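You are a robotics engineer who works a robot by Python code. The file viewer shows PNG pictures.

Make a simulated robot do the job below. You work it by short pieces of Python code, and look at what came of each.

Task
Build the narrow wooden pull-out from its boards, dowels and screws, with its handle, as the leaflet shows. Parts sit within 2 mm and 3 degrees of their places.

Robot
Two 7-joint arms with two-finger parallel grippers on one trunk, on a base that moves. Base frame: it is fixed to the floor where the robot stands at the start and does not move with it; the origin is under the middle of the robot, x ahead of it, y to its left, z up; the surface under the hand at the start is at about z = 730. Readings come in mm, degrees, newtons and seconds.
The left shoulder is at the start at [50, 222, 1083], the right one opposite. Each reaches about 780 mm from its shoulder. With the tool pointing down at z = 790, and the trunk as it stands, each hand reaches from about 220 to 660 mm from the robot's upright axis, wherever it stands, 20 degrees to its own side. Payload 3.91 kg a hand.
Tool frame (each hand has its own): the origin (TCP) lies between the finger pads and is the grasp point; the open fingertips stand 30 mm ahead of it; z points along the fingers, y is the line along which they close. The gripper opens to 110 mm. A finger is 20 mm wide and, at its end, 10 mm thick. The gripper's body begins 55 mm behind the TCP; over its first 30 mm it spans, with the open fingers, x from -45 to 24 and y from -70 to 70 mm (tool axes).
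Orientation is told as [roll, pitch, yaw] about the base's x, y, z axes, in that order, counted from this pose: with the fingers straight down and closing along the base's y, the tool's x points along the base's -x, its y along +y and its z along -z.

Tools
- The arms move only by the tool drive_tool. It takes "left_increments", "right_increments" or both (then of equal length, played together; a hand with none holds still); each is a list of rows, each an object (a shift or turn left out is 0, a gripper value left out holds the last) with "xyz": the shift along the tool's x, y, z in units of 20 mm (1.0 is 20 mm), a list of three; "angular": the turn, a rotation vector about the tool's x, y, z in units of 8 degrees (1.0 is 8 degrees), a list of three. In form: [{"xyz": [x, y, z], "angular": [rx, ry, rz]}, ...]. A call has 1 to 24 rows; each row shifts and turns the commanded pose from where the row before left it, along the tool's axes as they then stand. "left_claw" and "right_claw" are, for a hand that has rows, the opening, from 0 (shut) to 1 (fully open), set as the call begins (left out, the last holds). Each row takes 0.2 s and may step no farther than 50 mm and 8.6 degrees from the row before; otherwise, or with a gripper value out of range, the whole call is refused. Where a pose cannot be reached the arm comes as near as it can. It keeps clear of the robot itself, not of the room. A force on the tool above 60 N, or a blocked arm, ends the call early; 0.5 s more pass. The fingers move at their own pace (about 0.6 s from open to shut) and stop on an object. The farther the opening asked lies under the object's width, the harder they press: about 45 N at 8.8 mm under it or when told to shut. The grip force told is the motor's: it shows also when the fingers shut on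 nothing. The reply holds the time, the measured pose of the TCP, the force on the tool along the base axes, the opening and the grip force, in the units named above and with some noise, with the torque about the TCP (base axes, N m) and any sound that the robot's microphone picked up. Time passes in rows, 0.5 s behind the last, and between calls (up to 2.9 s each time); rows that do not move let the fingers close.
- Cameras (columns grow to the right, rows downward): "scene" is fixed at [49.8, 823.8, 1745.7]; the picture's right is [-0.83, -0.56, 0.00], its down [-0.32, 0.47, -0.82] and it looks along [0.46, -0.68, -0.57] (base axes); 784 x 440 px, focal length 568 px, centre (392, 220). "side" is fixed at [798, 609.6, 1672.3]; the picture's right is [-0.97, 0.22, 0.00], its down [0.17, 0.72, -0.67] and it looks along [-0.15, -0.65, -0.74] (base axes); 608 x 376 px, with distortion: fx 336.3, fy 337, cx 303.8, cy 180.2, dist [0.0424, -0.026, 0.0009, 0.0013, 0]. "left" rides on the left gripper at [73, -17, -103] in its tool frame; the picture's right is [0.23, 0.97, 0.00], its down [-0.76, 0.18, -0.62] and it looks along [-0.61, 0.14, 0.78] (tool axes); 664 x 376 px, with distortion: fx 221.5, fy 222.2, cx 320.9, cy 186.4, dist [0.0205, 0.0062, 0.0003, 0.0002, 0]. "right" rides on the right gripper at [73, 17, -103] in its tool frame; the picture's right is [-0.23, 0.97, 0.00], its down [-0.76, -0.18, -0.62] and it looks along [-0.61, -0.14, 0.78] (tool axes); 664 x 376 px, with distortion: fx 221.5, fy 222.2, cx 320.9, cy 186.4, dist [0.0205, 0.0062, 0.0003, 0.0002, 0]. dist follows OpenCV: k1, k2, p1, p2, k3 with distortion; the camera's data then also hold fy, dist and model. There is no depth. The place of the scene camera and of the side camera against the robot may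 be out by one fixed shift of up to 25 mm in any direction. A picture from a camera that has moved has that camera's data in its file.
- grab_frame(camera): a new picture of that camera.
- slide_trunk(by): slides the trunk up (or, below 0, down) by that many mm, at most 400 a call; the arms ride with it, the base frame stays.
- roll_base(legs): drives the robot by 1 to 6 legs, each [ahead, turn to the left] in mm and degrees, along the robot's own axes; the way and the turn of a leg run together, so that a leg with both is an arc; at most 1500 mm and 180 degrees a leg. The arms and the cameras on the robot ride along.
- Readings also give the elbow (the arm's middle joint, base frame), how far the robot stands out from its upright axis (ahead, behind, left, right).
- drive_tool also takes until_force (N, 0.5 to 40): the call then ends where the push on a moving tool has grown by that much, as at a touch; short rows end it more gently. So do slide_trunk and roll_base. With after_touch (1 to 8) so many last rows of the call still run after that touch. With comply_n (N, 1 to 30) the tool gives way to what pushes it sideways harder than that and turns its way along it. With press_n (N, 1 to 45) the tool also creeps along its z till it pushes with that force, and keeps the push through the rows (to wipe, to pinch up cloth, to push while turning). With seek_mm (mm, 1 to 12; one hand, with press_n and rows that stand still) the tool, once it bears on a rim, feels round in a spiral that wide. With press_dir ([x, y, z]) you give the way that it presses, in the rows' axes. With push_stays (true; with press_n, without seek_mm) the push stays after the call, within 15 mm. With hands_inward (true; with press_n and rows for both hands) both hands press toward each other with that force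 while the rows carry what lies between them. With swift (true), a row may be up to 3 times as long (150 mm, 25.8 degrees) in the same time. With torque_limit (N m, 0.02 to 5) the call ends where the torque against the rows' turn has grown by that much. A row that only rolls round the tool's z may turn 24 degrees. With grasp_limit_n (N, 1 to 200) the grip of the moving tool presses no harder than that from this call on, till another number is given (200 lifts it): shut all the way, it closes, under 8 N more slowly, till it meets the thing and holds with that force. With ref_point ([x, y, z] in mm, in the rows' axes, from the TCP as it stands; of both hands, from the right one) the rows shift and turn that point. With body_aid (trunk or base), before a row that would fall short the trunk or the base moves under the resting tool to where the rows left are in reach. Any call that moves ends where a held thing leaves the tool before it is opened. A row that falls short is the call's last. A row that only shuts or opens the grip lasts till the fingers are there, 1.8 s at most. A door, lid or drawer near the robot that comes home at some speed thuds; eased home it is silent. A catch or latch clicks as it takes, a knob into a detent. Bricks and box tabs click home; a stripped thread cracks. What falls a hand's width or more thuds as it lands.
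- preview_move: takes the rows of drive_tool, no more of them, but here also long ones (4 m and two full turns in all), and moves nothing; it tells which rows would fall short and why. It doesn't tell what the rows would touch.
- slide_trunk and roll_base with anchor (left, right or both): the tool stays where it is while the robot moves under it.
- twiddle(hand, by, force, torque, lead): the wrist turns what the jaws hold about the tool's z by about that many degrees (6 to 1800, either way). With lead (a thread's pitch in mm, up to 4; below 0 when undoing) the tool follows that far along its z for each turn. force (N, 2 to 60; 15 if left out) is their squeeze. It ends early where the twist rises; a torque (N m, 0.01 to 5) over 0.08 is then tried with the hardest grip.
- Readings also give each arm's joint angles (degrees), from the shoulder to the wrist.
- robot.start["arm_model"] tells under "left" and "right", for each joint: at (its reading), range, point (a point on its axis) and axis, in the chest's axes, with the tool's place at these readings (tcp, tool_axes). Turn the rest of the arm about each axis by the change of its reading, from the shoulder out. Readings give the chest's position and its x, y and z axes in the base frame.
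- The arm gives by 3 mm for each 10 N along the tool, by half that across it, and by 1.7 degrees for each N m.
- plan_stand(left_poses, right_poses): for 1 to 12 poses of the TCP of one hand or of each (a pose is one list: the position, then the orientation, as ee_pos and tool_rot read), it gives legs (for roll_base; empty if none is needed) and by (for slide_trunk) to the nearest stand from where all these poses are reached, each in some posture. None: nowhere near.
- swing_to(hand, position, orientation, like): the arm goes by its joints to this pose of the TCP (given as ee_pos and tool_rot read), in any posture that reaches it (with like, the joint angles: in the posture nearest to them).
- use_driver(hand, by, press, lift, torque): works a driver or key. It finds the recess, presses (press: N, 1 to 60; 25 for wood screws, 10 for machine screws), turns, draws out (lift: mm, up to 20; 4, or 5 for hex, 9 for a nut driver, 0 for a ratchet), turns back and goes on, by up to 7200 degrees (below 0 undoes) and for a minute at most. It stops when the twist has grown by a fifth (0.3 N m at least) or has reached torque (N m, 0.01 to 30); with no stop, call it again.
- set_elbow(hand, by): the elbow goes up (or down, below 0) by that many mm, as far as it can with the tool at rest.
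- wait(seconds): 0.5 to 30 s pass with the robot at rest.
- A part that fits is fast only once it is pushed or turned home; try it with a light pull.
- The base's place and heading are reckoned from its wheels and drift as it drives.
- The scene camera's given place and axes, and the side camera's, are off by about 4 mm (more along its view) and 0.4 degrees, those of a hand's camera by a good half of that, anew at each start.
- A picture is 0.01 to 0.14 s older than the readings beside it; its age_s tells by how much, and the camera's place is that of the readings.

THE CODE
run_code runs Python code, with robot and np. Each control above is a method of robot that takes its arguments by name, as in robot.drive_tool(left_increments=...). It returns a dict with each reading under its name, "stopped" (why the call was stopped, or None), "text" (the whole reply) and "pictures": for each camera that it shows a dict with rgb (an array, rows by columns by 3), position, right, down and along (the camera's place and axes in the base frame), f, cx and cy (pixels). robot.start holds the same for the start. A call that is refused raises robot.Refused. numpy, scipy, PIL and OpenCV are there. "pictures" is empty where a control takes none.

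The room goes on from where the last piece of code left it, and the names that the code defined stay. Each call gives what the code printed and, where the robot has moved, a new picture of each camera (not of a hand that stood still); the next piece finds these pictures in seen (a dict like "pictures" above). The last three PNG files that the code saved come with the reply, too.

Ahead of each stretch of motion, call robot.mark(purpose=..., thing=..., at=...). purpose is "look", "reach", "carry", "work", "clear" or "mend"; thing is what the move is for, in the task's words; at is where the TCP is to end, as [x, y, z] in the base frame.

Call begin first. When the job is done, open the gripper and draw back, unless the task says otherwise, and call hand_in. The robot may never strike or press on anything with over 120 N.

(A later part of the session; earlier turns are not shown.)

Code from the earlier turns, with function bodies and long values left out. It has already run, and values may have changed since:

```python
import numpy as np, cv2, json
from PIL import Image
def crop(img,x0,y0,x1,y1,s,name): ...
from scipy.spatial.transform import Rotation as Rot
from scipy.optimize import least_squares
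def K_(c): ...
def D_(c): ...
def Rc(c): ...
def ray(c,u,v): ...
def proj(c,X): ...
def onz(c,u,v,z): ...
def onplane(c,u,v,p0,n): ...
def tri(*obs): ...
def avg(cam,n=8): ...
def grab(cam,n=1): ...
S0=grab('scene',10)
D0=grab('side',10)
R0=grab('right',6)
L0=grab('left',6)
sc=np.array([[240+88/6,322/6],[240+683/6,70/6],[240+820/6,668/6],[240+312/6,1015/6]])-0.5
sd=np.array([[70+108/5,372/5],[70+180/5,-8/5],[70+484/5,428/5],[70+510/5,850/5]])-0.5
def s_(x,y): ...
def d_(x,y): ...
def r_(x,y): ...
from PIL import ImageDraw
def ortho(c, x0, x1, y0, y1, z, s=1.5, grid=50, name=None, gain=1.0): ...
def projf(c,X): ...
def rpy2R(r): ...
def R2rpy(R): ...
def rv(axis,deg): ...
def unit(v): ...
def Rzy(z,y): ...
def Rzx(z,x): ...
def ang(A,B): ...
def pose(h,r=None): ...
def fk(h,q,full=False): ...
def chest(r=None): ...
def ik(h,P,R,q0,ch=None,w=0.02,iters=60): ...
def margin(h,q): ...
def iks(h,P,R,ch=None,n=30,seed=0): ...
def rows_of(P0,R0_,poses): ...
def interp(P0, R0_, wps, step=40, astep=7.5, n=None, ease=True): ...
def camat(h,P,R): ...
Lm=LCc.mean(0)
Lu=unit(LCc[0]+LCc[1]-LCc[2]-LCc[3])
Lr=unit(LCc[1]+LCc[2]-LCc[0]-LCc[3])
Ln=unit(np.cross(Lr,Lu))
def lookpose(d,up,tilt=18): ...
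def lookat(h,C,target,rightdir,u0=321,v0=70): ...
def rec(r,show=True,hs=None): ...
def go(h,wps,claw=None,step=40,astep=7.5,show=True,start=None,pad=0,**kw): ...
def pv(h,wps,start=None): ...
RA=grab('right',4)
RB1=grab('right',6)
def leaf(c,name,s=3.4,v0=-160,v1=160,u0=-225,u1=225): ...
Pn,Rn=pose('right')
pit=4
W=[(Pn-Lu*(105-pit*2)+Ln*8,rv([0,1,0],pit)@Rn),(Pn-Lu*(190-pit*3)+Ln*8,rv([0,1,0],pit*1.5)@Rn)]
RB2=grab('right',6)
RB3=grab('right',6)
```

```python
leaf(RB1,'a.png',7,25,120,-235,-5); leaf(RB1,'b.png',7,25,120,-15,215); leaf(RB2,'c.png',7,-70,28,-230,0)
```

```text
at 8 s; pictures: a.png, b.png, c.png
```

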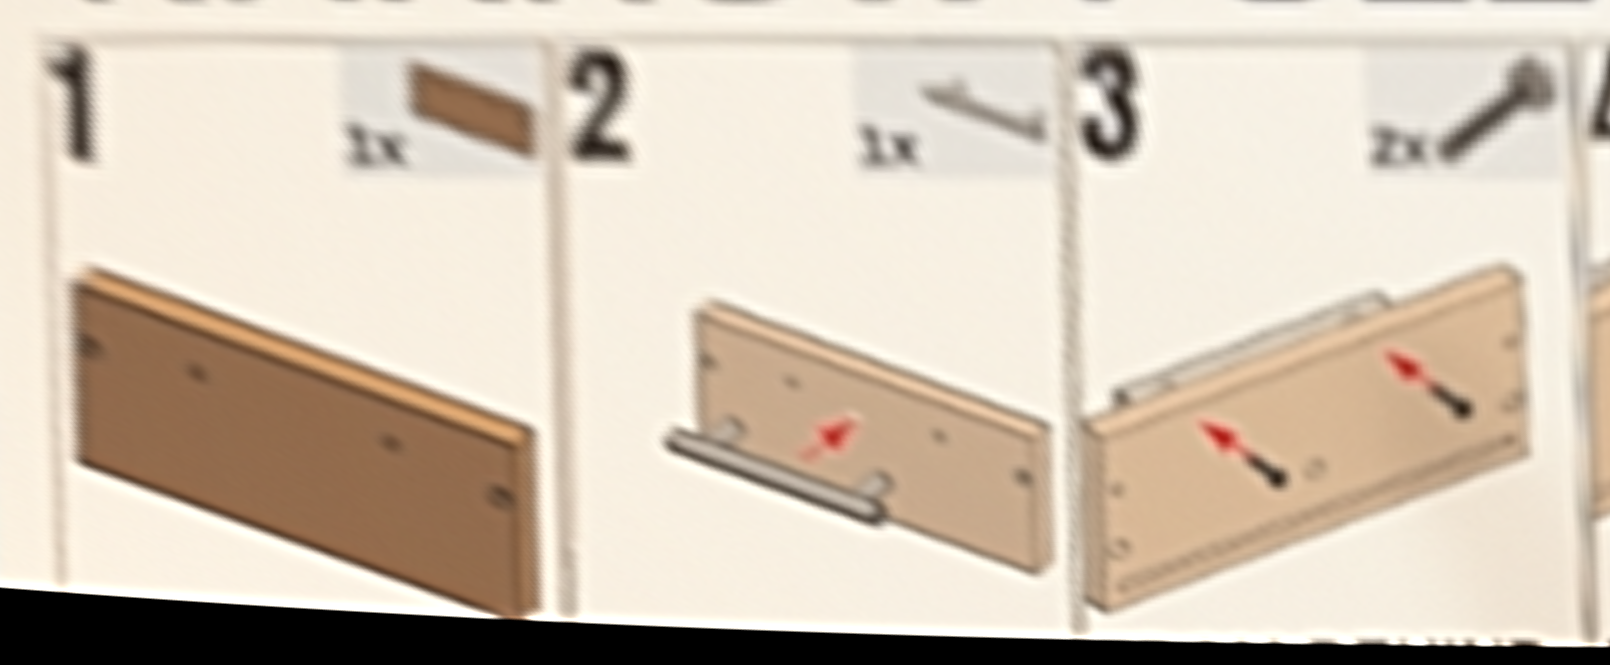

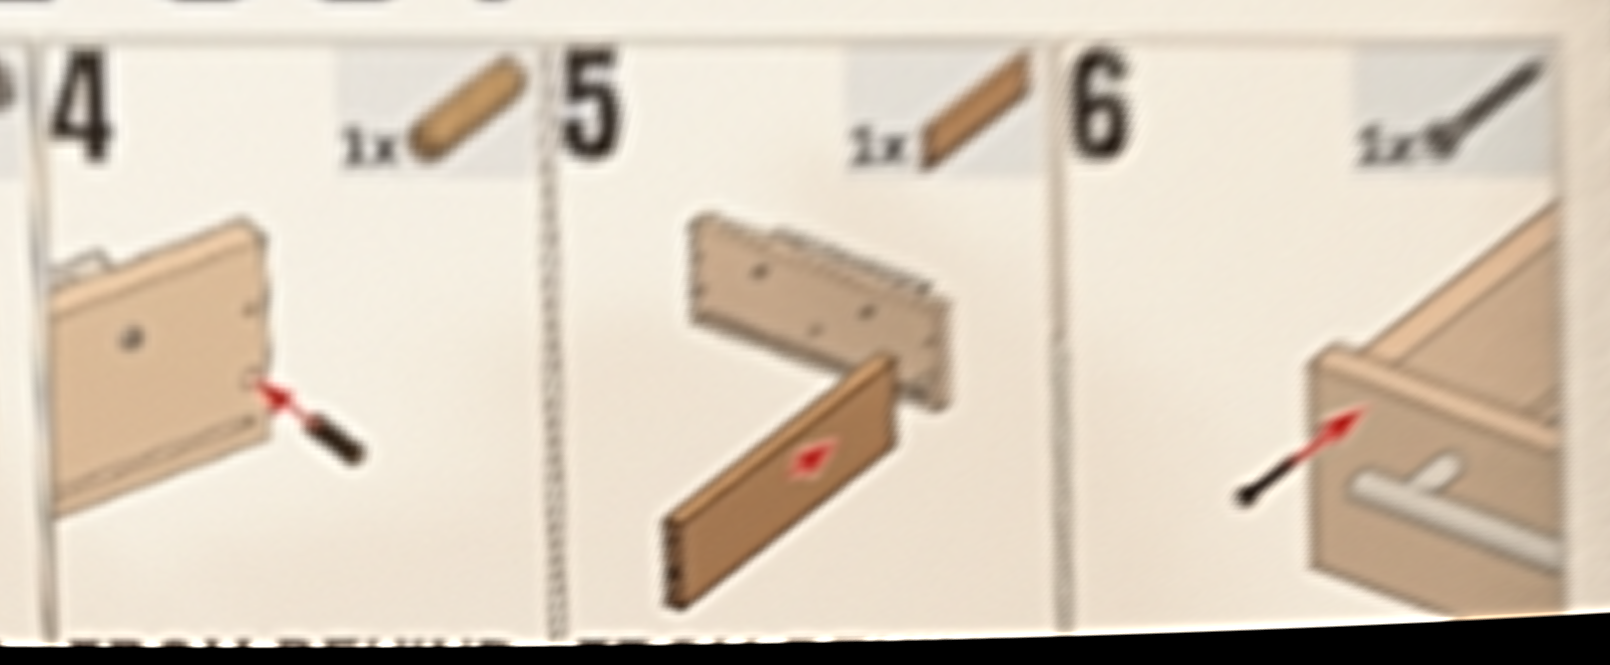

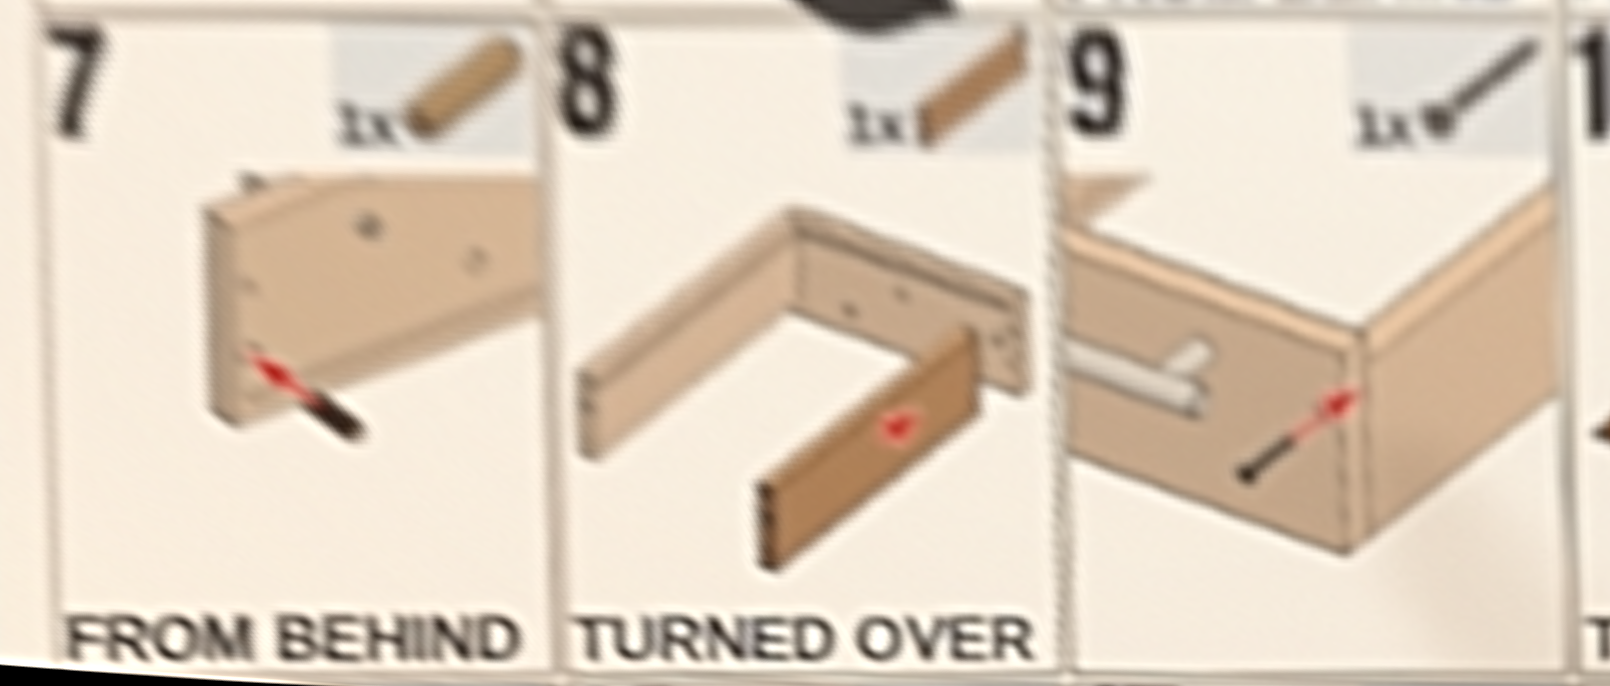

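```python
leaf(RB2,'a.png',7,-70,28,-15,215); leaf(RB3,'b.png',7,-160,-60,-230,0); leaf(RB3,'c.png',7,-160,-60,-15,215)
```

```text
at 8 s; pictures: a.png, b.png, c.png
```

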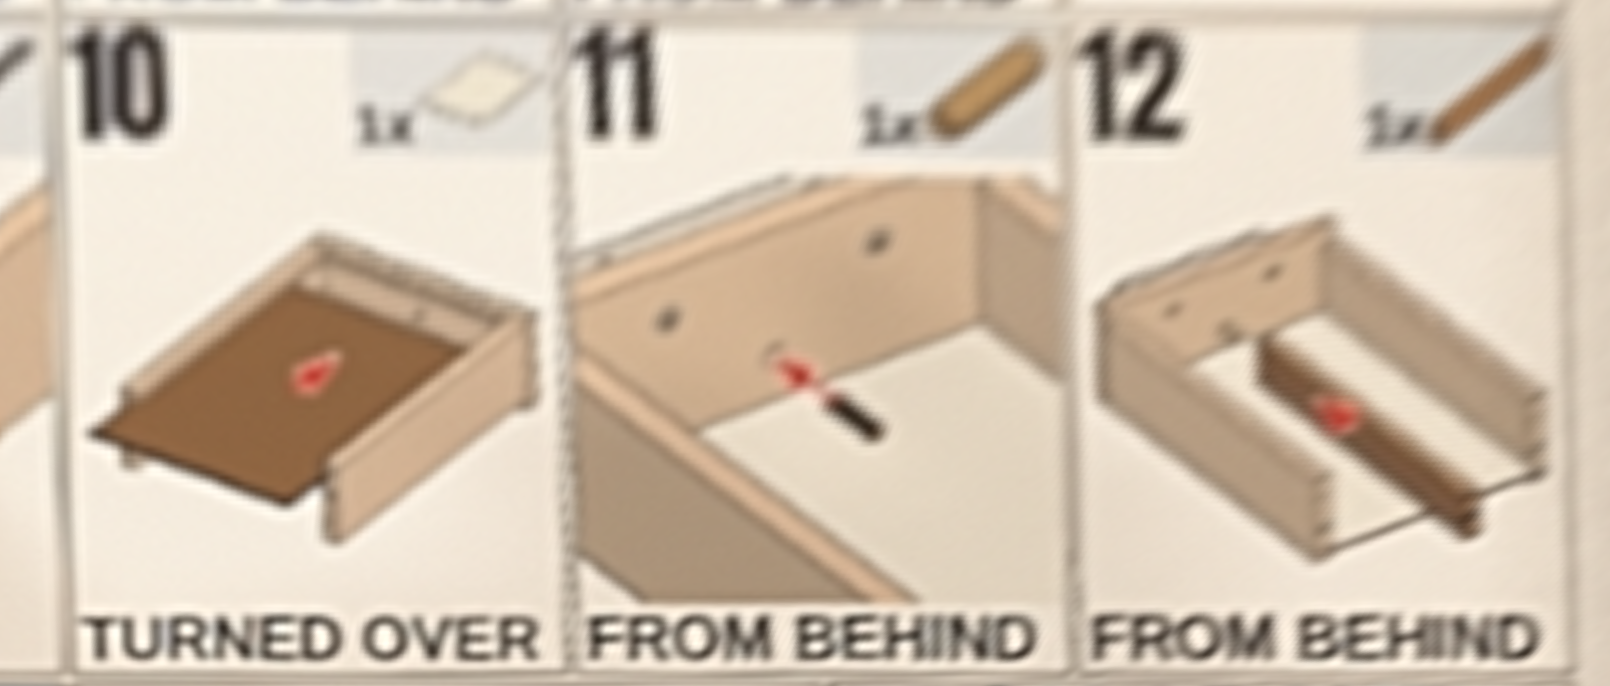

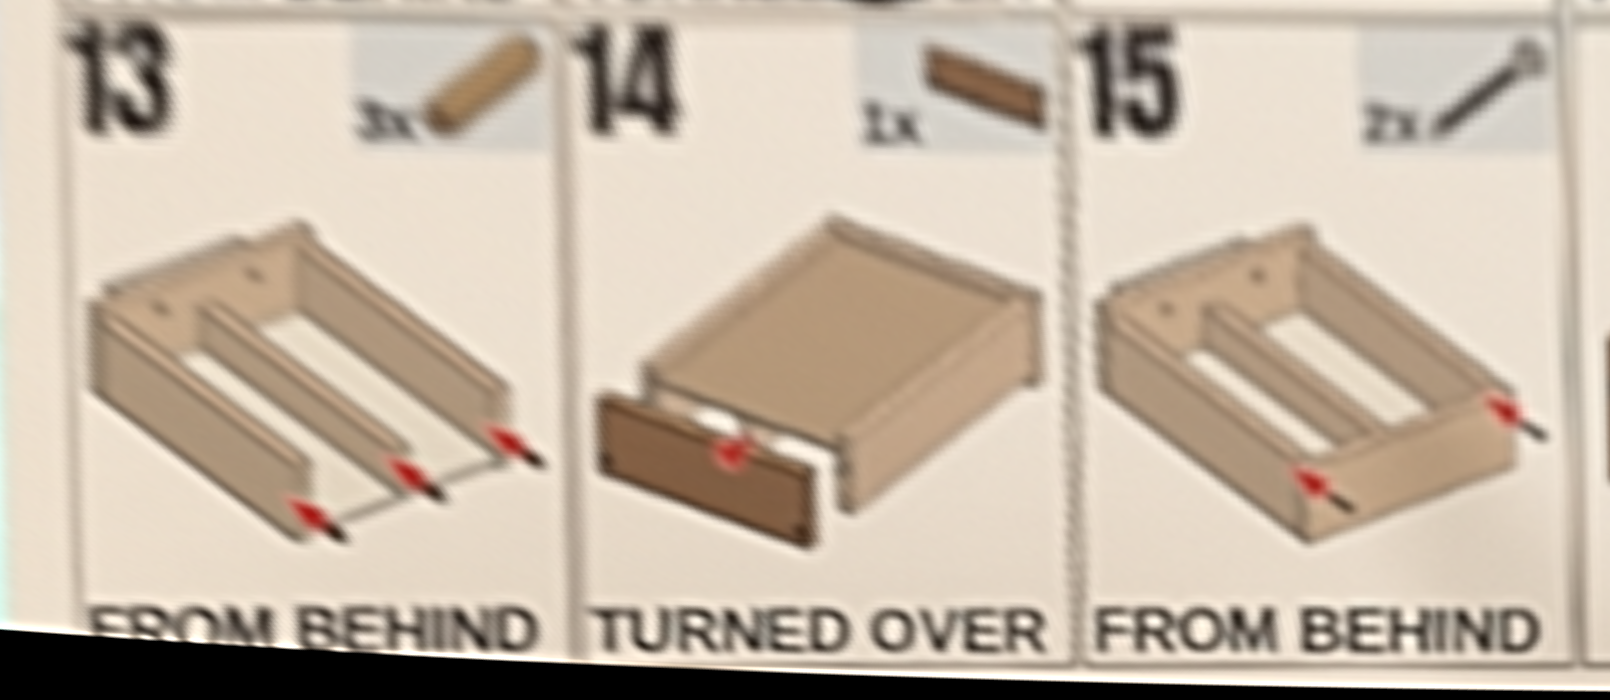

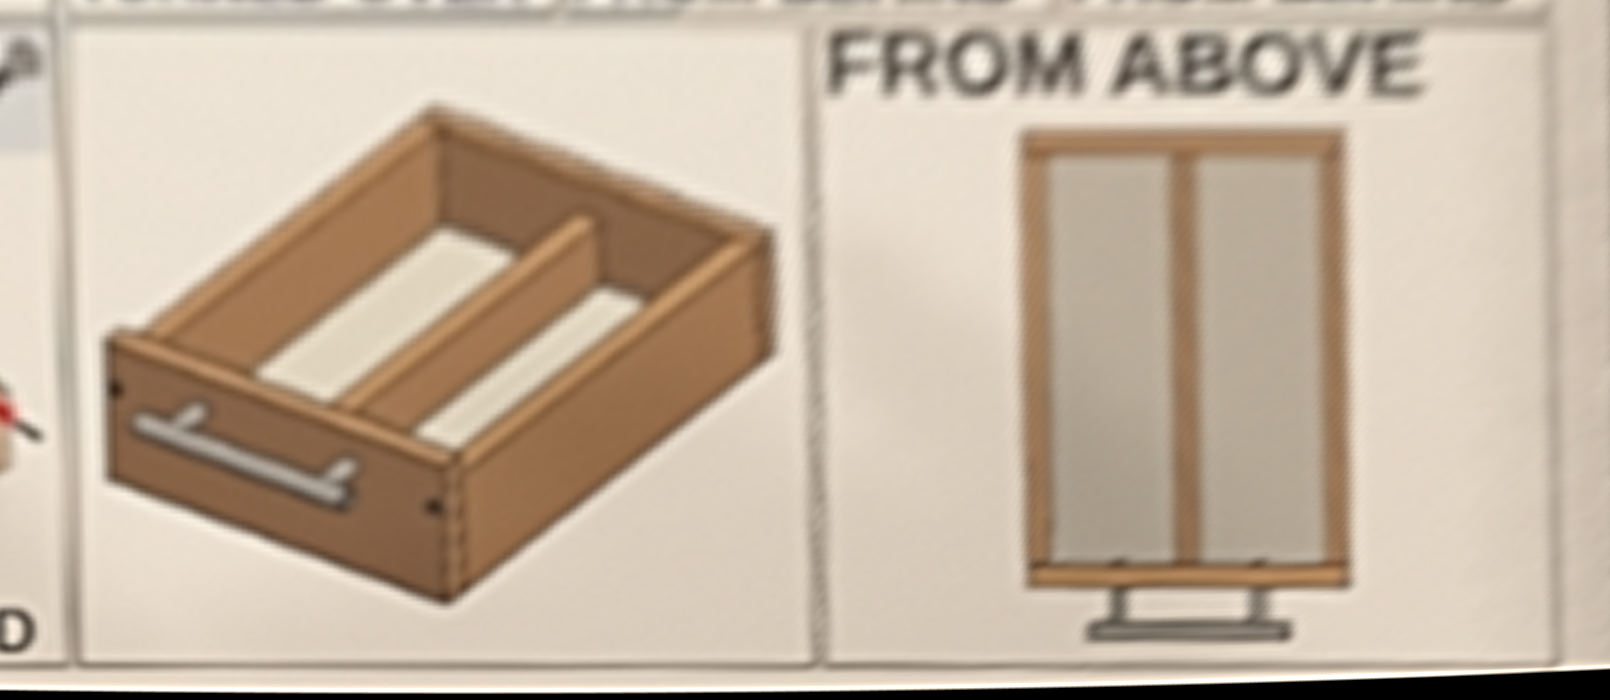

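```python
import time
t0=time.time()
for h in('right','left'):
    fs=[robot.grab_frame(camera=h) for _ in range(8)]
    print(fs[0]['text'],fs[0]['taken'])
    ps=np.array([f['pictures'][h]['position'] for f in fs]); print(ps, np.array([f['pictures'][h]['along'] for f in fs]).std(0)*1e3)
    p,R=pose(h); print('cam in tool',R.T@(ps.mean(0)-p))
print(time.time()-t0)
LB1=grab('left',16); S1=grab('scene',16); D1=grab('side',16)
crop(LB1['rgb'],280,115,385,215,10,'a.png'); crop(S1['rgb'],240,340,345,420,12,'b.png'); crop(D1['rgb'],270,278,350,352,13,'c.png')
```

```text
taken 
[[ 793.6 -313.9 1045.6]
 [ 793.6 -313.9 1045.6]
 [ 793.6 -313.9 1045.6]
 [ 793.6 -313.9 1045.6]
 [ 793.6 -313.9 1045.6]
 [ 793.6 -313.9 1045.6]
 [ 793.6 -313.9 1045.6]
 [ 793.6 -313.9 1045.6]] [0. 0. 0.]
cam in tool [  70.94   17.92 -100.6 ]
taken 
[[ 459.9  209.1 1111.3]
 [ 459.9  209.1 1111.3]
 [ 459.9  209.1 1111.3]
 [ 459.9  209.1 1111.3]
 [ 459.9  209.1 1111.3]
 [ 459.9  209.1 1111.3]
 [ 459.9  209.1 1111.3]
 [ 459.9  209.1 1111.3]] [0. 0. 0.]
cam in tool [  74.41  -17.81 -103.33]
9.045204162597656
at 8 s; pictures: a.png, b.png, c.png
```

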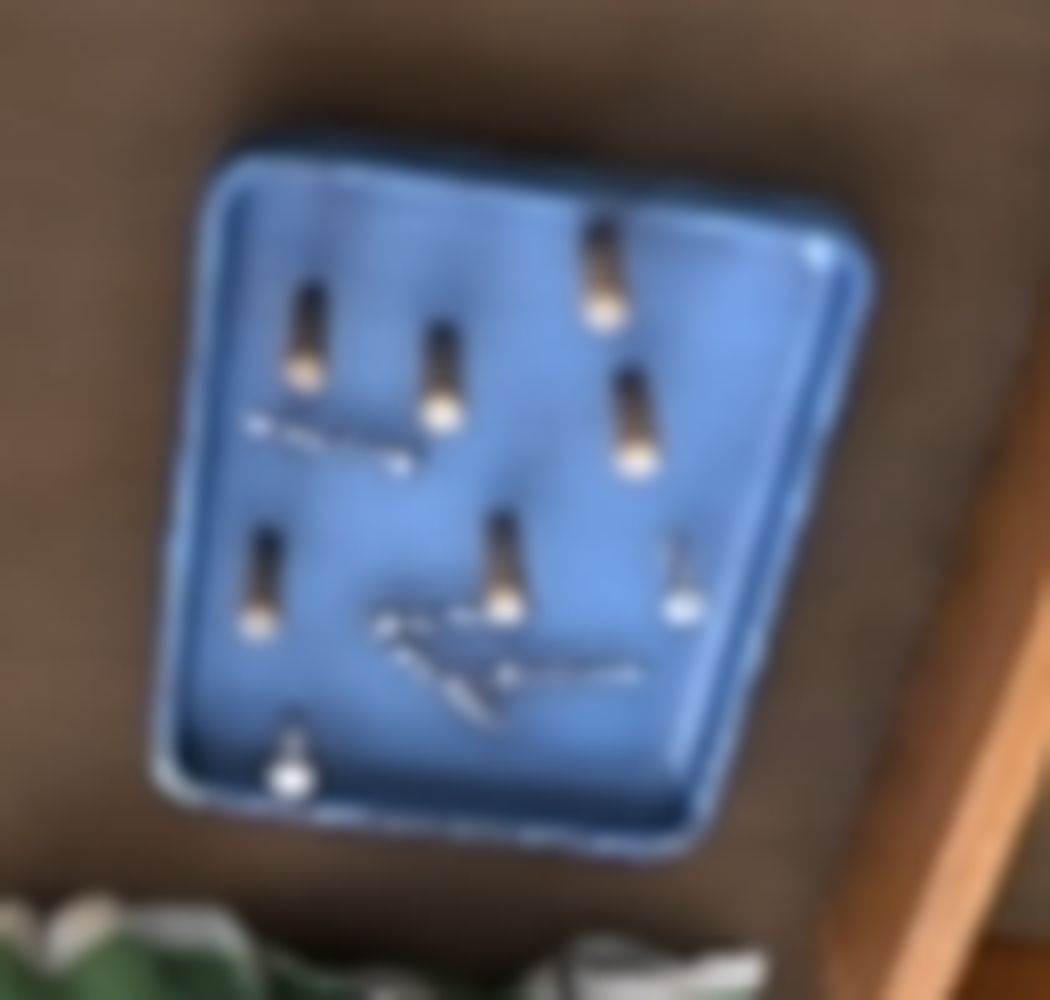

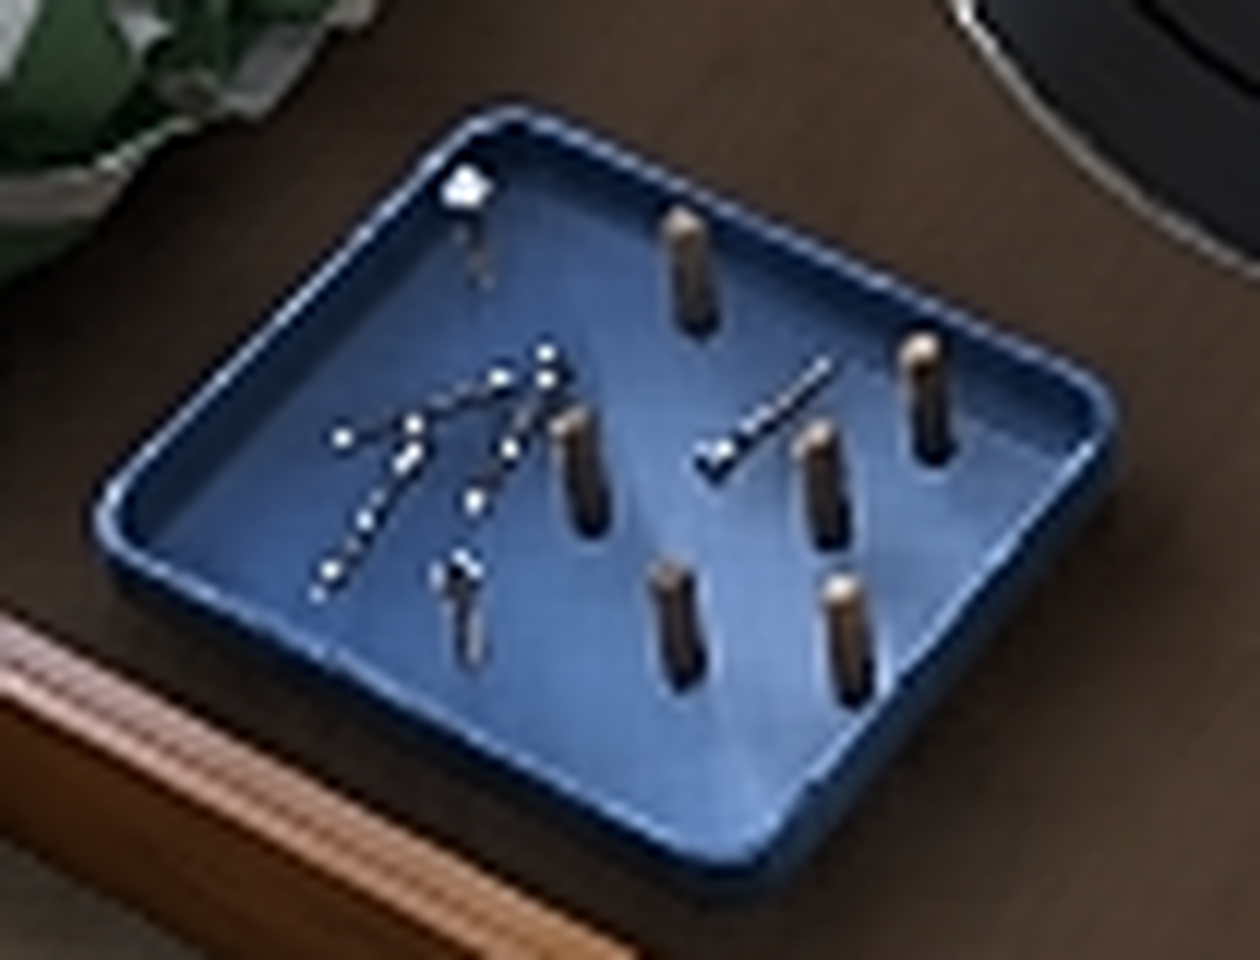

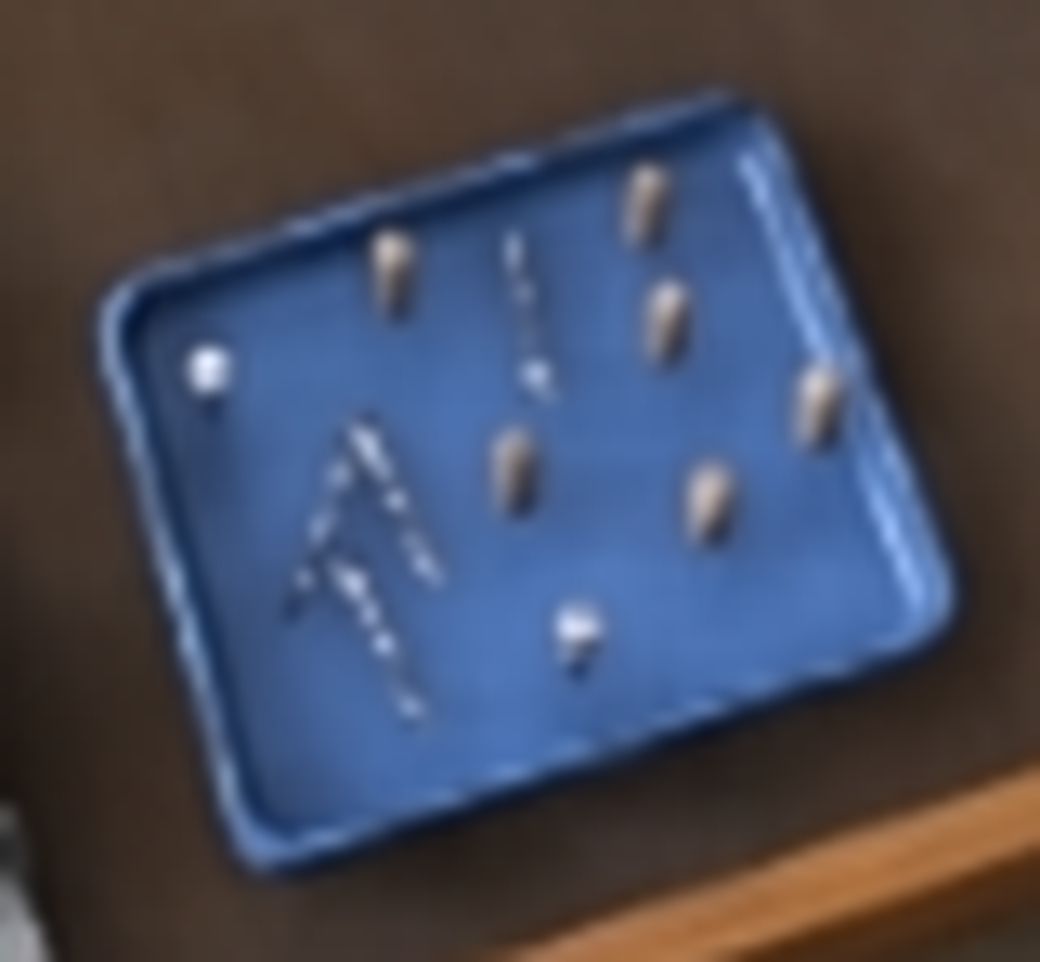

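```python
crop(LB1['rgb'],0,0,290,260,4.5,'a.png'); crop(S0['rgb'],325,222,440,378,8,'b.png'); crop(D1['rgb'],245,120,375,275,8,'c.png')
```

```text
at 8 s; pictures: a.png, b.png, c.png
```

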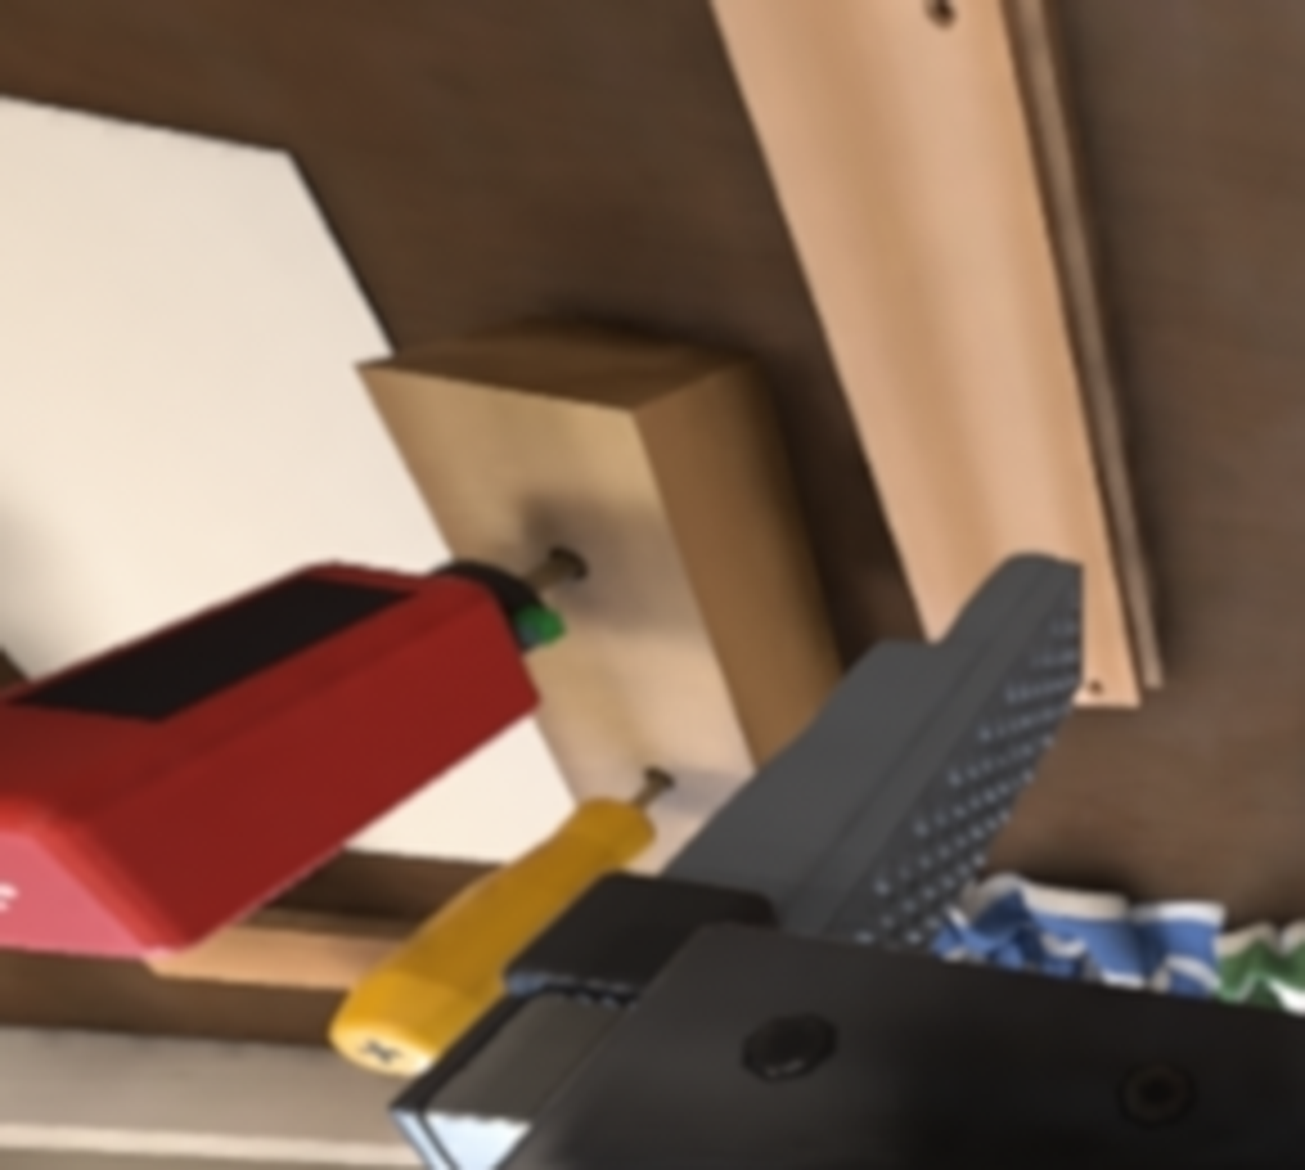

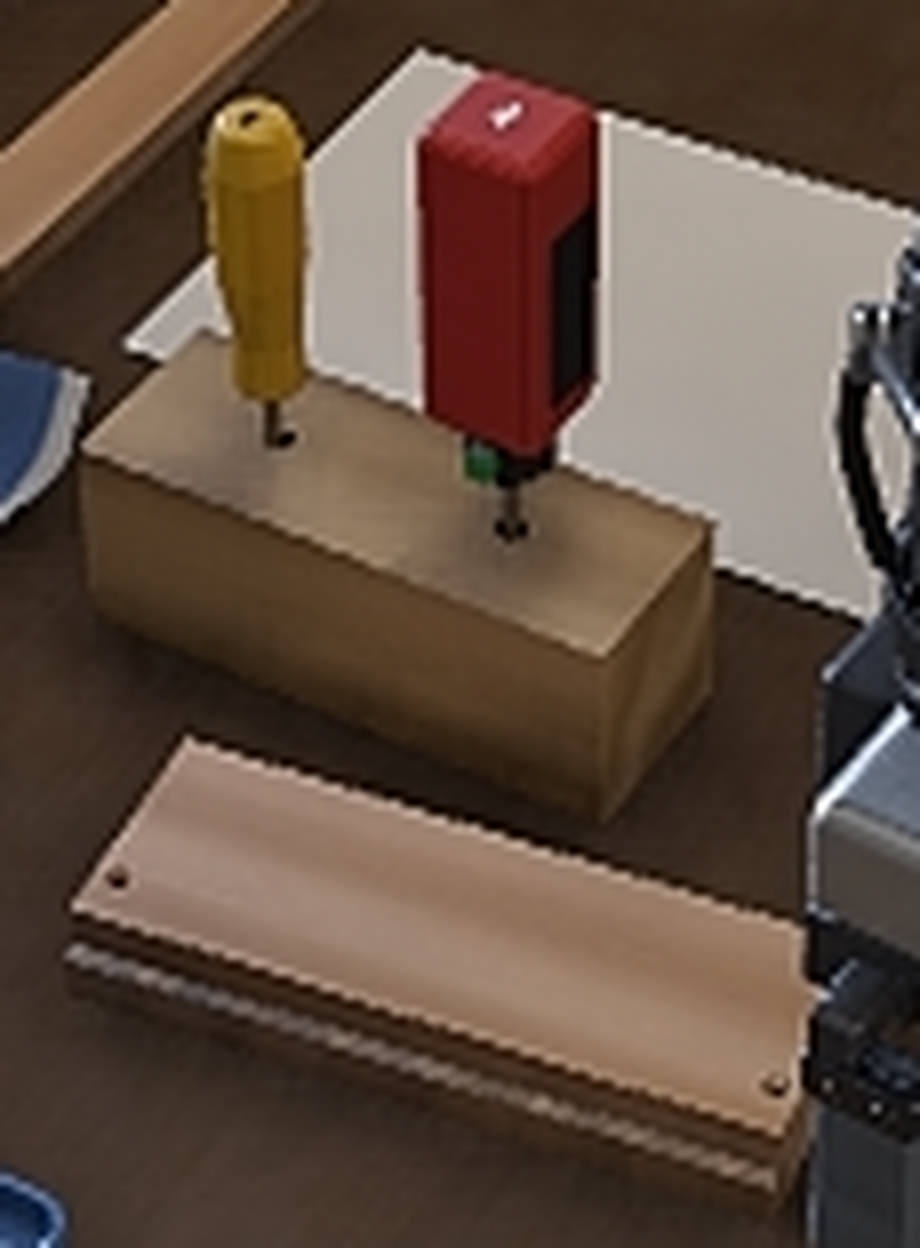

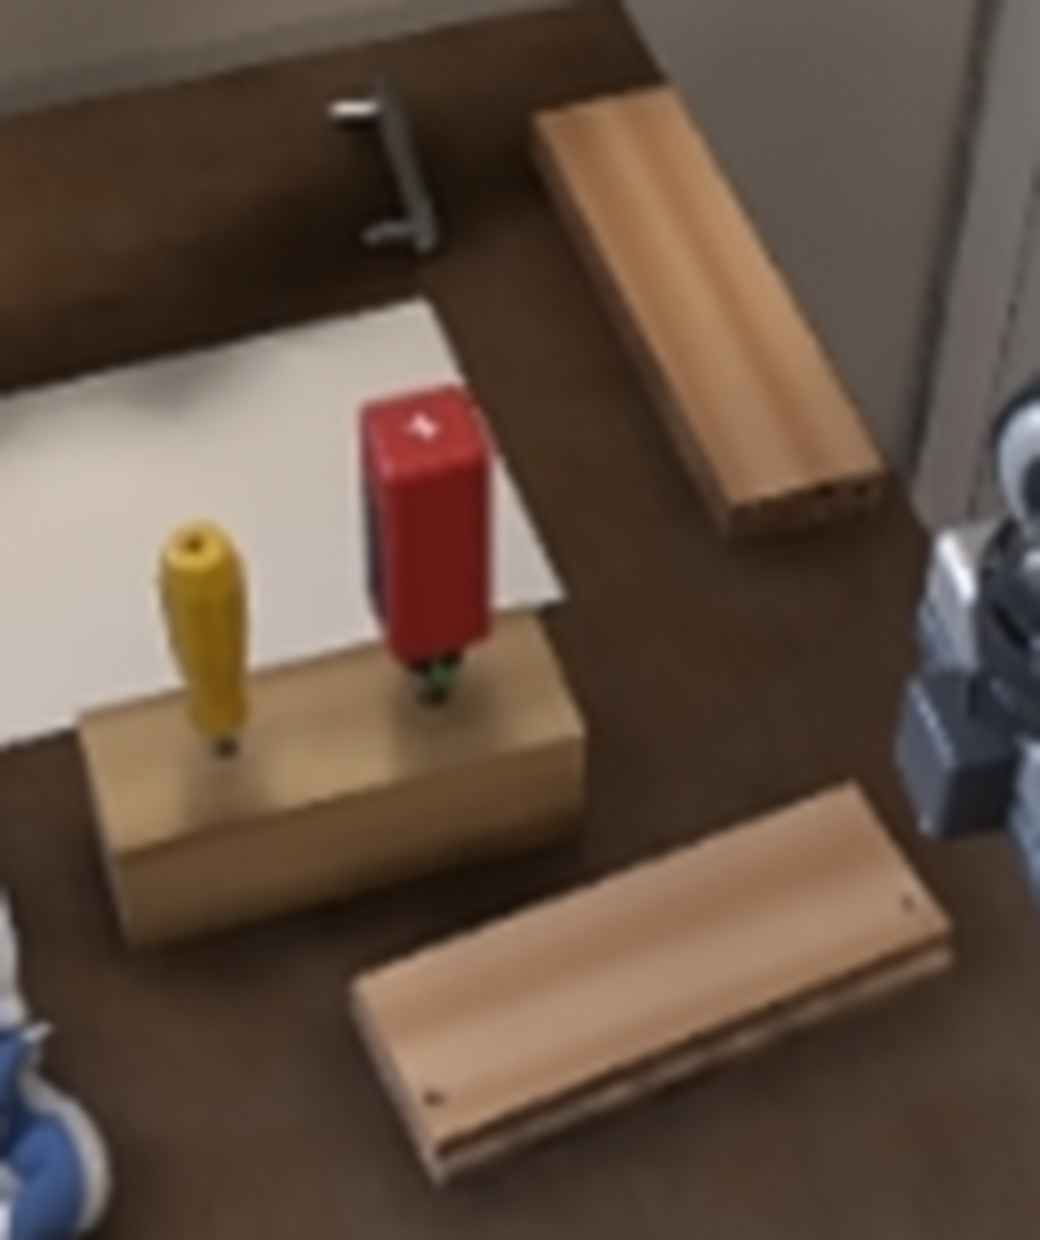

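```python
from scipy.ndimage import map_coordinates, gaussian_filter1d
def adj(c,d):
    # d: shift (mm) and turn (deg), in base axes
    c2=dict(c); Q=Rot.from_rotvec(np.radians(d[3:6])).as_matrix()
    c2['position']=np.array(c['position'])+d[:3]
    for k in('right','down','along'): c2[k]=Q@c[k]
    return c2
def camR(c):
    U,_,Vt=np.linalg.svd(Rc(c).T); return U@Vt
NOMR={}
for h,s in(('right',1),('left',-1)):
    NOMR[h]=None
def adjh(c,d):
    # d in the camera's own axes
    Rw=camR(c); return adj(c,np.r_[Rw@d[:3],Rw@d[3:6]])
def imgf(c): return c['rgbf'] if 'rgbf' in c else c['rgb'].astype(float)
def find_edges(c,A,B,n=14,r=3.0,t0=.08,t1=.92,thr=4.0,sign=0):
    im=imgf(c); ts=np.linspace(t0,t1,n); X=A+(B-A)*ts[:,None]
    uv=projf(c,X); d=projf(c,X+unit(B-A))-uv; out=[]
    s=np.arange(-r-1,r+1.01,.1)
    for t,p,dd in zip(ts,uv,d):
        if not(3<p[0]<im.shape[1]-4 and 3<p[1]<im.shape[0]-4) or np.linalg.norm(dd)<1e-6: continue
        tg=unit(dd); nr=np.array([-tg[1],tg[0]])
        prof=0
        for o in(-1.5,-.75,0,.75,1.5):
            q=p+tg*o+s[:,None]*nr
            prof=prof+np.stack([map_coordinates(im[...,k],[q[:,1],q[:,0]],order=1,mode='nearest') for k in range(3)],1)/5
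        g3=gaussian_filter1d(prof,5,axis=0,order=1)*10
        g=np.linalg.norm(g3,axis=1)/1.732 if sign==0 else sign*g3.mean(1)
        m=np.abs(s)<=r; i=np.argmax(np.where(m,g,-1))
        if g[i]<thr or abs(s[i])>r-.15: continue
        out.append((t,p+nr*s[i],g[i]))
    return out
def edge_res(c,A,B,found):
    if not found: return np.zeros(0)
    ts=np.array([f[0] for f in found]); q=np.array([f[1] for f in found]); X=A+(B-A)*ts[:,None]
    uv=projf(c,X); d=projf(c,X+unit(B-A))-uv; d/=np.linalg.norm(d,axis=1)[:,None]+1e-12
    return (q-uv)[:,0]*-d[:,1]+(q-uv)[:,1]*d[:,0]
def rect(cx,cy,yaw,L,W,z):
    a=np.array([np.cos(np.radians(yaw)),np.sin(np.radians(yaw)),0]); b=np.array([-a[1],a[0],0]); c=np.array([cx,cy,z])
    return np.array([c+a*L/2+b*W/2,c-a*L/2+b*W/2,c-a*L/2-b*W/2,c+a*L/2-b*W/2])
def over(c,segs=(),pts=(),box=None,s=5,name='a.png',gain=1.0,marks=(),pad=12):
    allp=[projf(c,np.array(x)) for x in segs]+([projf(c,np.array(pts))] if len(pts) else [])
    Hh,Ww=c['rgb'].shape[:2]
    if box is None:
        a=np.vstack(allp); a=a[(a[:,0]>-500)]; box=[int(max(0,a[:,0].min()-pad)),int(max(0,a[:,1].min()-pad)),int(min(Ww,a[:,0].max()+pad)),int(min(Hh,a[:,1].max()+pad))]
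    x0,y0,x1,y1=box
    if s is None: s=min(1100/(x1-x0),800/(y1-y0),14)
    im=cv2.resize(imgf(c)[y0:y1,x0:x1].astype(np.float32),None,fx=s,fy=s,interpolation=cv2.INTER_CUBIC)
    im=Image.fromarray(np.clip(im*gain,0,255).astype(np.uint8)); d=ImageDraw.Draw(im,'RGBA')
    T=lambda uv:[((u-x0+.5)*s,(v-y0+.5)*s) for u,v in uv]
    for sg in segs:
        sg=np.array(sg); X=np.vstack([sg[i]+(sg[i+1]-sg[i])*np.linspace(0,1,8)[:,None] for i in range(len(sg)-1)])
        uv=projf(c,X)
        if uv.min()>-5000: d.line(T(uv),fill=(0,255,0,170),width=1)
    if len(pts):
        for x,y in T(projf(c,np.array(pts))): d.line([(x-4,y),(x+4,y)],fill=(0,255,255,255)); d.line([(x,y-4),(x,y+4)],fill=(0,255,255,255))
    for x,y in T(marks): d.ellipse([x-1.5,y-1.5,x+1.5,y+1.5],fill=(255,0,255,255))
    st=5 if s>=9 else 10 if s>=4 else 20 if s>2 else 50
    for u in range(int(np.ceil(x0/st))*st,x1,st): x=(u-x0+.5)*s; d.line([(x,0),(x,5)],fill=(255,255,0,255)); d.text((x+2,3),str(u),fill=(255,255,0,255))
    for v in range(int(np.ceil(y0/st))*st,y1,st): y=(v-y0+.5)*s; d.line([(0,y),(5,y)],fill=(255,255,0,255)); d.text((6,y-4),str(v),fill=(255,255,0,255))
    if name: im.save(name)
    return im
def tile(ims,name,cols=2):
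    w=max(i.width for i in ims);h=max(i.height for i in ims); rws=(len(ims)+cols-1)//cols
    o=Image.new('RGB',(w*cols,h*rws))
    for k,i in enumerate(ims): o.paste(i,((k%cols)*w,(k//cols)*h))
    o.save(name)
def loop(q): return np.vstack([q,q[:1]])
def px(x0,y0,s): return lambda x,y:np.array([x0+x/s-.5,y0+y/s-.5])
lb=px(0,0,4.5); lt=px(280,115,10); st_=px(240,340,12); dt=px(270,278,13); sb=px(325,222,8); db=px(245,120,8); l0=px(0,20,4)
PT={
'dw1':[('LB1',lt(305,372)),('S0',st_(922,350)),('D0',dt(648,182))],
'dw2':[('LB1',lt(441,412)),('S0',st_(818,438)),('D0',dt(668,300))],
'dw3':[('LB1',lt(604,310)),('S0',st_(843,588)),('D0',dt(820,385))],
'dw4':[('LB1',lt(637,460)),('S0',st_(668,575)),('D0',dt(710,483))],
'dw5':[('LB1',lt(506,606)),('S0',st_(572,422)),('D0',dt(514,447))],
'dw6':[('LB1',lt(259,622)),('S0',st_(683,222)),('D0',dt(392,248))],
'ms1':[('LB1',lt(684,608)),('S0',st_(458,570)),('D0',dt(577,625))],
'ms2':[('LB1',lt(291,777)),('S0',st_(465,187)),('D0',dt(208,368))],
'bk_h1':[('LB1',lb(940,12)),('S0',sb(776,1084)),('D0',db(909,903)),('R0',r_(924,118))],
'bk_h2':[('LB1',lb(1094,686)),('S0',sb(117,878)),('D0',db(433,1097))],
'bk_c1':[('LB1',lb(1140,706)),('S0',sb(72,908)),('D0',db(440,1148))],
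'bk_c2':[('S0',sb(187,737)),('D0',db(352,985)),('R0',r_(884,426))],
'blk1':[('LB1',lb(634,412)),('S0',sb(604,657)),('D0',db(586,735)),('R0',r_(801,358))],
'blk2':[('LB1',lb(357,366)),('S0',sb(716,521)),('D0',db(536,612)),('R0',r_(696,381))],
'pap1':[('LB1',lb(289,152)),('D0',db(564,600)),('R0',r_(613,312)),('L0',l0(472,548))],
'pap2':[('S0',sb(419,47)),('D0',d_(217,298))],
'sd1':[('D0',db(730,507)),('R0',r_(553,221)),('L0',l0(312,410))],
'sd2':[('D0',db(885,468)),('R0',r_(498,86)),('L0',l0(187,201))],
'sd3':[('D0',db(534,116)),('R0',r_(186,339)),('S0',s_(1111,212))],
'sd4':[('D0',db(668,87)),('R0',r_(85,239)),('S0',s_(1208,243))],
'lf0':[('S0',sc[0]),('D0',sd[0]),('RA',(663-447/2+.25,375-573/2+.25)),('RB1',(536.5,134.5))],
'lf1':[('S0',sc[1]),('RA',(663-919/2+.25,375-572/2+.25)),('RB1',(133,133.5))],
}
IM={'S0':S0,'D0':D0,'R0':R0,'L0':L0,'LB1':LB1,'RA':RA,'RB1':RB1}
KIND={'S0':0,'D0':1,'R0':2,'RA':2,'RB1':2,'L0':3,'LB1':3}
def cams(x):
    o={}
    for k,c in IM.items():
        i=KIND[k]; d=x[3+6*i:9+6*i].copy()
        if i<2: d[:3]+=x[:3]; o[k]=adj(c,d)
        else: o[k]=adjh(c,d)
    return o
def prior(x): return np.r_[x[:3]/20,x[3:6]/4,x[6:9]/.35,x[9:12]/4,x[12:15]/.35,x[15:18]/1.5,x[18:21]/.25,x[21:24]/1.5,x[24:27]/.25]
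names=list(PT); X0=np.array([tri(*[(IM[k],*uv) for k,uv in PT[n]])[0] for n in names])
def res(x):
    C=cams(x); Xs=x[27:].reshape(-1,3)
    return np.r_[np.concatenate([(projf(C[k],Xs[i])[0]-uv)/.4 for i,n in enumerate(names) for k,uv in PT[n]]),prior(x)]
sol=least_squares(res,np.r_[np.zeros(27),X0.ravel()],loss='soft_l1',f_scale=2); xb=sol.x
print(xb[:3],xb[3:27].reshape(4,6)); C=cams(xb)
for i,n in enumerate(names): X=xb[27+3*i:30+3*i]; print(n,X,[(k,(projf(C[k],X)[0]-uv).round(1).tolist()) for k,uv in PT[n]])
```

```text
[ -7.41   0.93 -13.72] [[ 0.4  -0.47  0.56  0.23 -0.47  0.12]
 [-0.69  0.51 -1.08  0.16 -0.1  -0.49]
 [-0.45  1.04  0.81 -0.13 -0.13  0.18]
 [ 1.32 -2.07 -0.99 -0.22 -0.14  0.2 ]]
dw1 [657.65 236.04 762.82] [('LB1', [0.0, -0.1]), ('S0', [-0.0, -0.1]), ('D0', [-0.1, 0.0])]
dw2 [660.16 261.61 762.76] [('LB1', [0.0, -0.1]), ('S0', [-0.0, -0.2]), ('D0', [0.0, 0.2])]
dw3 [634.14 284.75 762.54] [('LB1', [-0.1, 0.1]), ('S0', [-0.1, 0.2]), ('D0', [0.1, -0.2])]
dw4 [661.9  299.23 762.71] [('LB1', [0.0, -0.1]), ('S0', [-0.0, -0.2]), ('D0', [-0.0, 0.1])]
dw5 [698.78 283.83 763.56] [('LB1', [0.0, -0.2]), ('S0', [0.0, -0.3]), ('D0', [-0.0, 0.2])]
dw6 [713.61 238.02 763.57] [('LB1', [0.0, -0.0]), ('S0', [0.1, -0.1]), ('D0', [-0.0, 0.2])]
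ms1 [694.31 318.44 760.31] [('LB1', [-0.1, 0.1]), ('S0', [-0.0, 0.1]), ('D0', [0.1, -0.1])]
ms2 [755.63 252.03 759.02] [('LB1', [-0.1, 0.3]), ('S0', [0.3, 0.1]), ('D0', [0.0, 0.3])]
bk_h1 [486.9   77.6  759.36] [('LB1', [0.1, -0.2]), ('S0', [-0.0, 0.1]), ('D0', [0.3, -0.1]), ('R0', [-0.0, 0.4])]
bk_h2 [688.97 117.41 758.22] [('LB1', [-0.0, 0.2]), ('S0', [0.4, -0.0]), ('D0', [-0.0, 0.3])]
bk_c1 [691.4  136.82 761.08] [('LB1', [0.3, -0.2]), ('S0', [-0.2, -0.0]), ('D0', [-0.2, -0.6])]
bk_c2 [707.9   61.93 759.04] [('S0', [-0.1, 0.3]), ('D0', [0.1, -0.3]), ('R0', [-0.0, 0.2])]
blk1 [599.48  -3.81 798.19] [('LB1', [-0.2, 0.2]), ('S0', [-0.2, 0.2]), ('D0', [-0.3, -0.1]), ('R0', [0.1, -0.5])]
blk2 [603.77 -73.18 798.09] [('LB1', [0.1, -0.5]), ('S0', [0.1, 0.4]), ('D0', [-0.8, -0.9]), ('R0', [0.2, 0.6])]
pap1 [ 573.54 -126.79  729.3 ] [('LB1', [0.4, 0.0]), ('D0', [-0.0, 0.0]), ('R0', [-0.1, -0.6]), ('L0', [-0.9, 0.6])]
pap2 [ 882.52 -300.66  733.29] [('S0', [-0.0, 0.0]), ('D0', [-0.0, -0.0])]
sd1 [ 493.34 -140.79  754.93] [('D0', [0.1, 0.1]), ('R0', [0.1, 0.2]), ('L0', [-0.1, -0.2])]
sd2 [ 417.9  -144.87  756.57] [('D0', [0.4, 0.2]), ('R0', [-0.3, -0.1]), ('L0', [0.1, 0.3])]
sd3 [ 513.06 -420.88  756.05] [('D0', [-0.0, 0.0]), ('R0', [-0.1, -0.2]), ('S0', [-0.5, -0.1])]
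sd4 [ 439.43 -425.74  756.87] [('D0', [0.1, 0.0]), ('R0', [0.1, 0.1]), ('S0', [0.3, -0.1])]
lf0 [1058.33  -76.62 1298.65] [('S0', [0.1, -0.3]), ('D0', [0.2, 0.1]), ('RA', [0.4, 0.2]), ('RB1', [-0.2, -0.2])]
lf1 [1089.75 -495.77 1296.9 ] [('S0', [-0.1, 0.1]), ('RA', [-0.1, -0.1]), ('RB1', [0.0, 0.1])]
at 8 s; pictures: none, as the robot has not moved
```

```python
IM['S1']=S1; IM['D1']=D1; KIND['S1']=0; KIND['D1']=1
G0=dict(zt=728,t=15,bx=593,by=79,byaw=11.5,bL=226,bW=76,fx=593,fy=80,fyaw=11.5,fW=88,sx=466,sy=-283,syaw=94.3,sL=282,sW=76,px=720,py=-215,pyaw=4.3,pL=296,pW=205,dx=958,dy=-208,dyaw=94.3,dL=282,dW=42,kx=700,ky=-31,kyaw=4.3,kL=200,kW=70,kH=70)
GK=list(G0)
def shapes(g):
    return dict(back=rect(g['bx'],g['by'],g['byaw'],g['bL'],g['bW'],g['zt']+2*g['t']),front=rect(g['fx'],g['fy'],g['fyaw'],g['bL'],g['fW'],g['zt']+g['t']),
     side=rect(g['sx'],g['sy'],g['syaw'],g['sL'],g['sW'],g['zt']+2*g['t']),pap=rect(g['px'],g['py'],g['pyaw'],g['pL'],g['pW'],g['zt']+3),
     div=rect(g['dx'],g['dy'],g['dyaw'],g['dL'],g['dW'],g['zt']+g['t']),blk=rect(g['kx'],g['ky'],g['kyaw'],g['kL'],g['kW'],g['zt']+g['kH']))
C=cams(xb); sh=shapes(G0)
tile([over(C[k],[loop(v) for v in sh.values()],box=b,s=s,name=None) for k,b,s in(('S0',(300,200,545,380),3.3),('D0',(185,120,380,275),4),('R0',(80,40,470,240),2.1),('LB1',(0,0,300,220),2.7))],'a.png')
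```

```text
at 8 s; pictures: a.png
```

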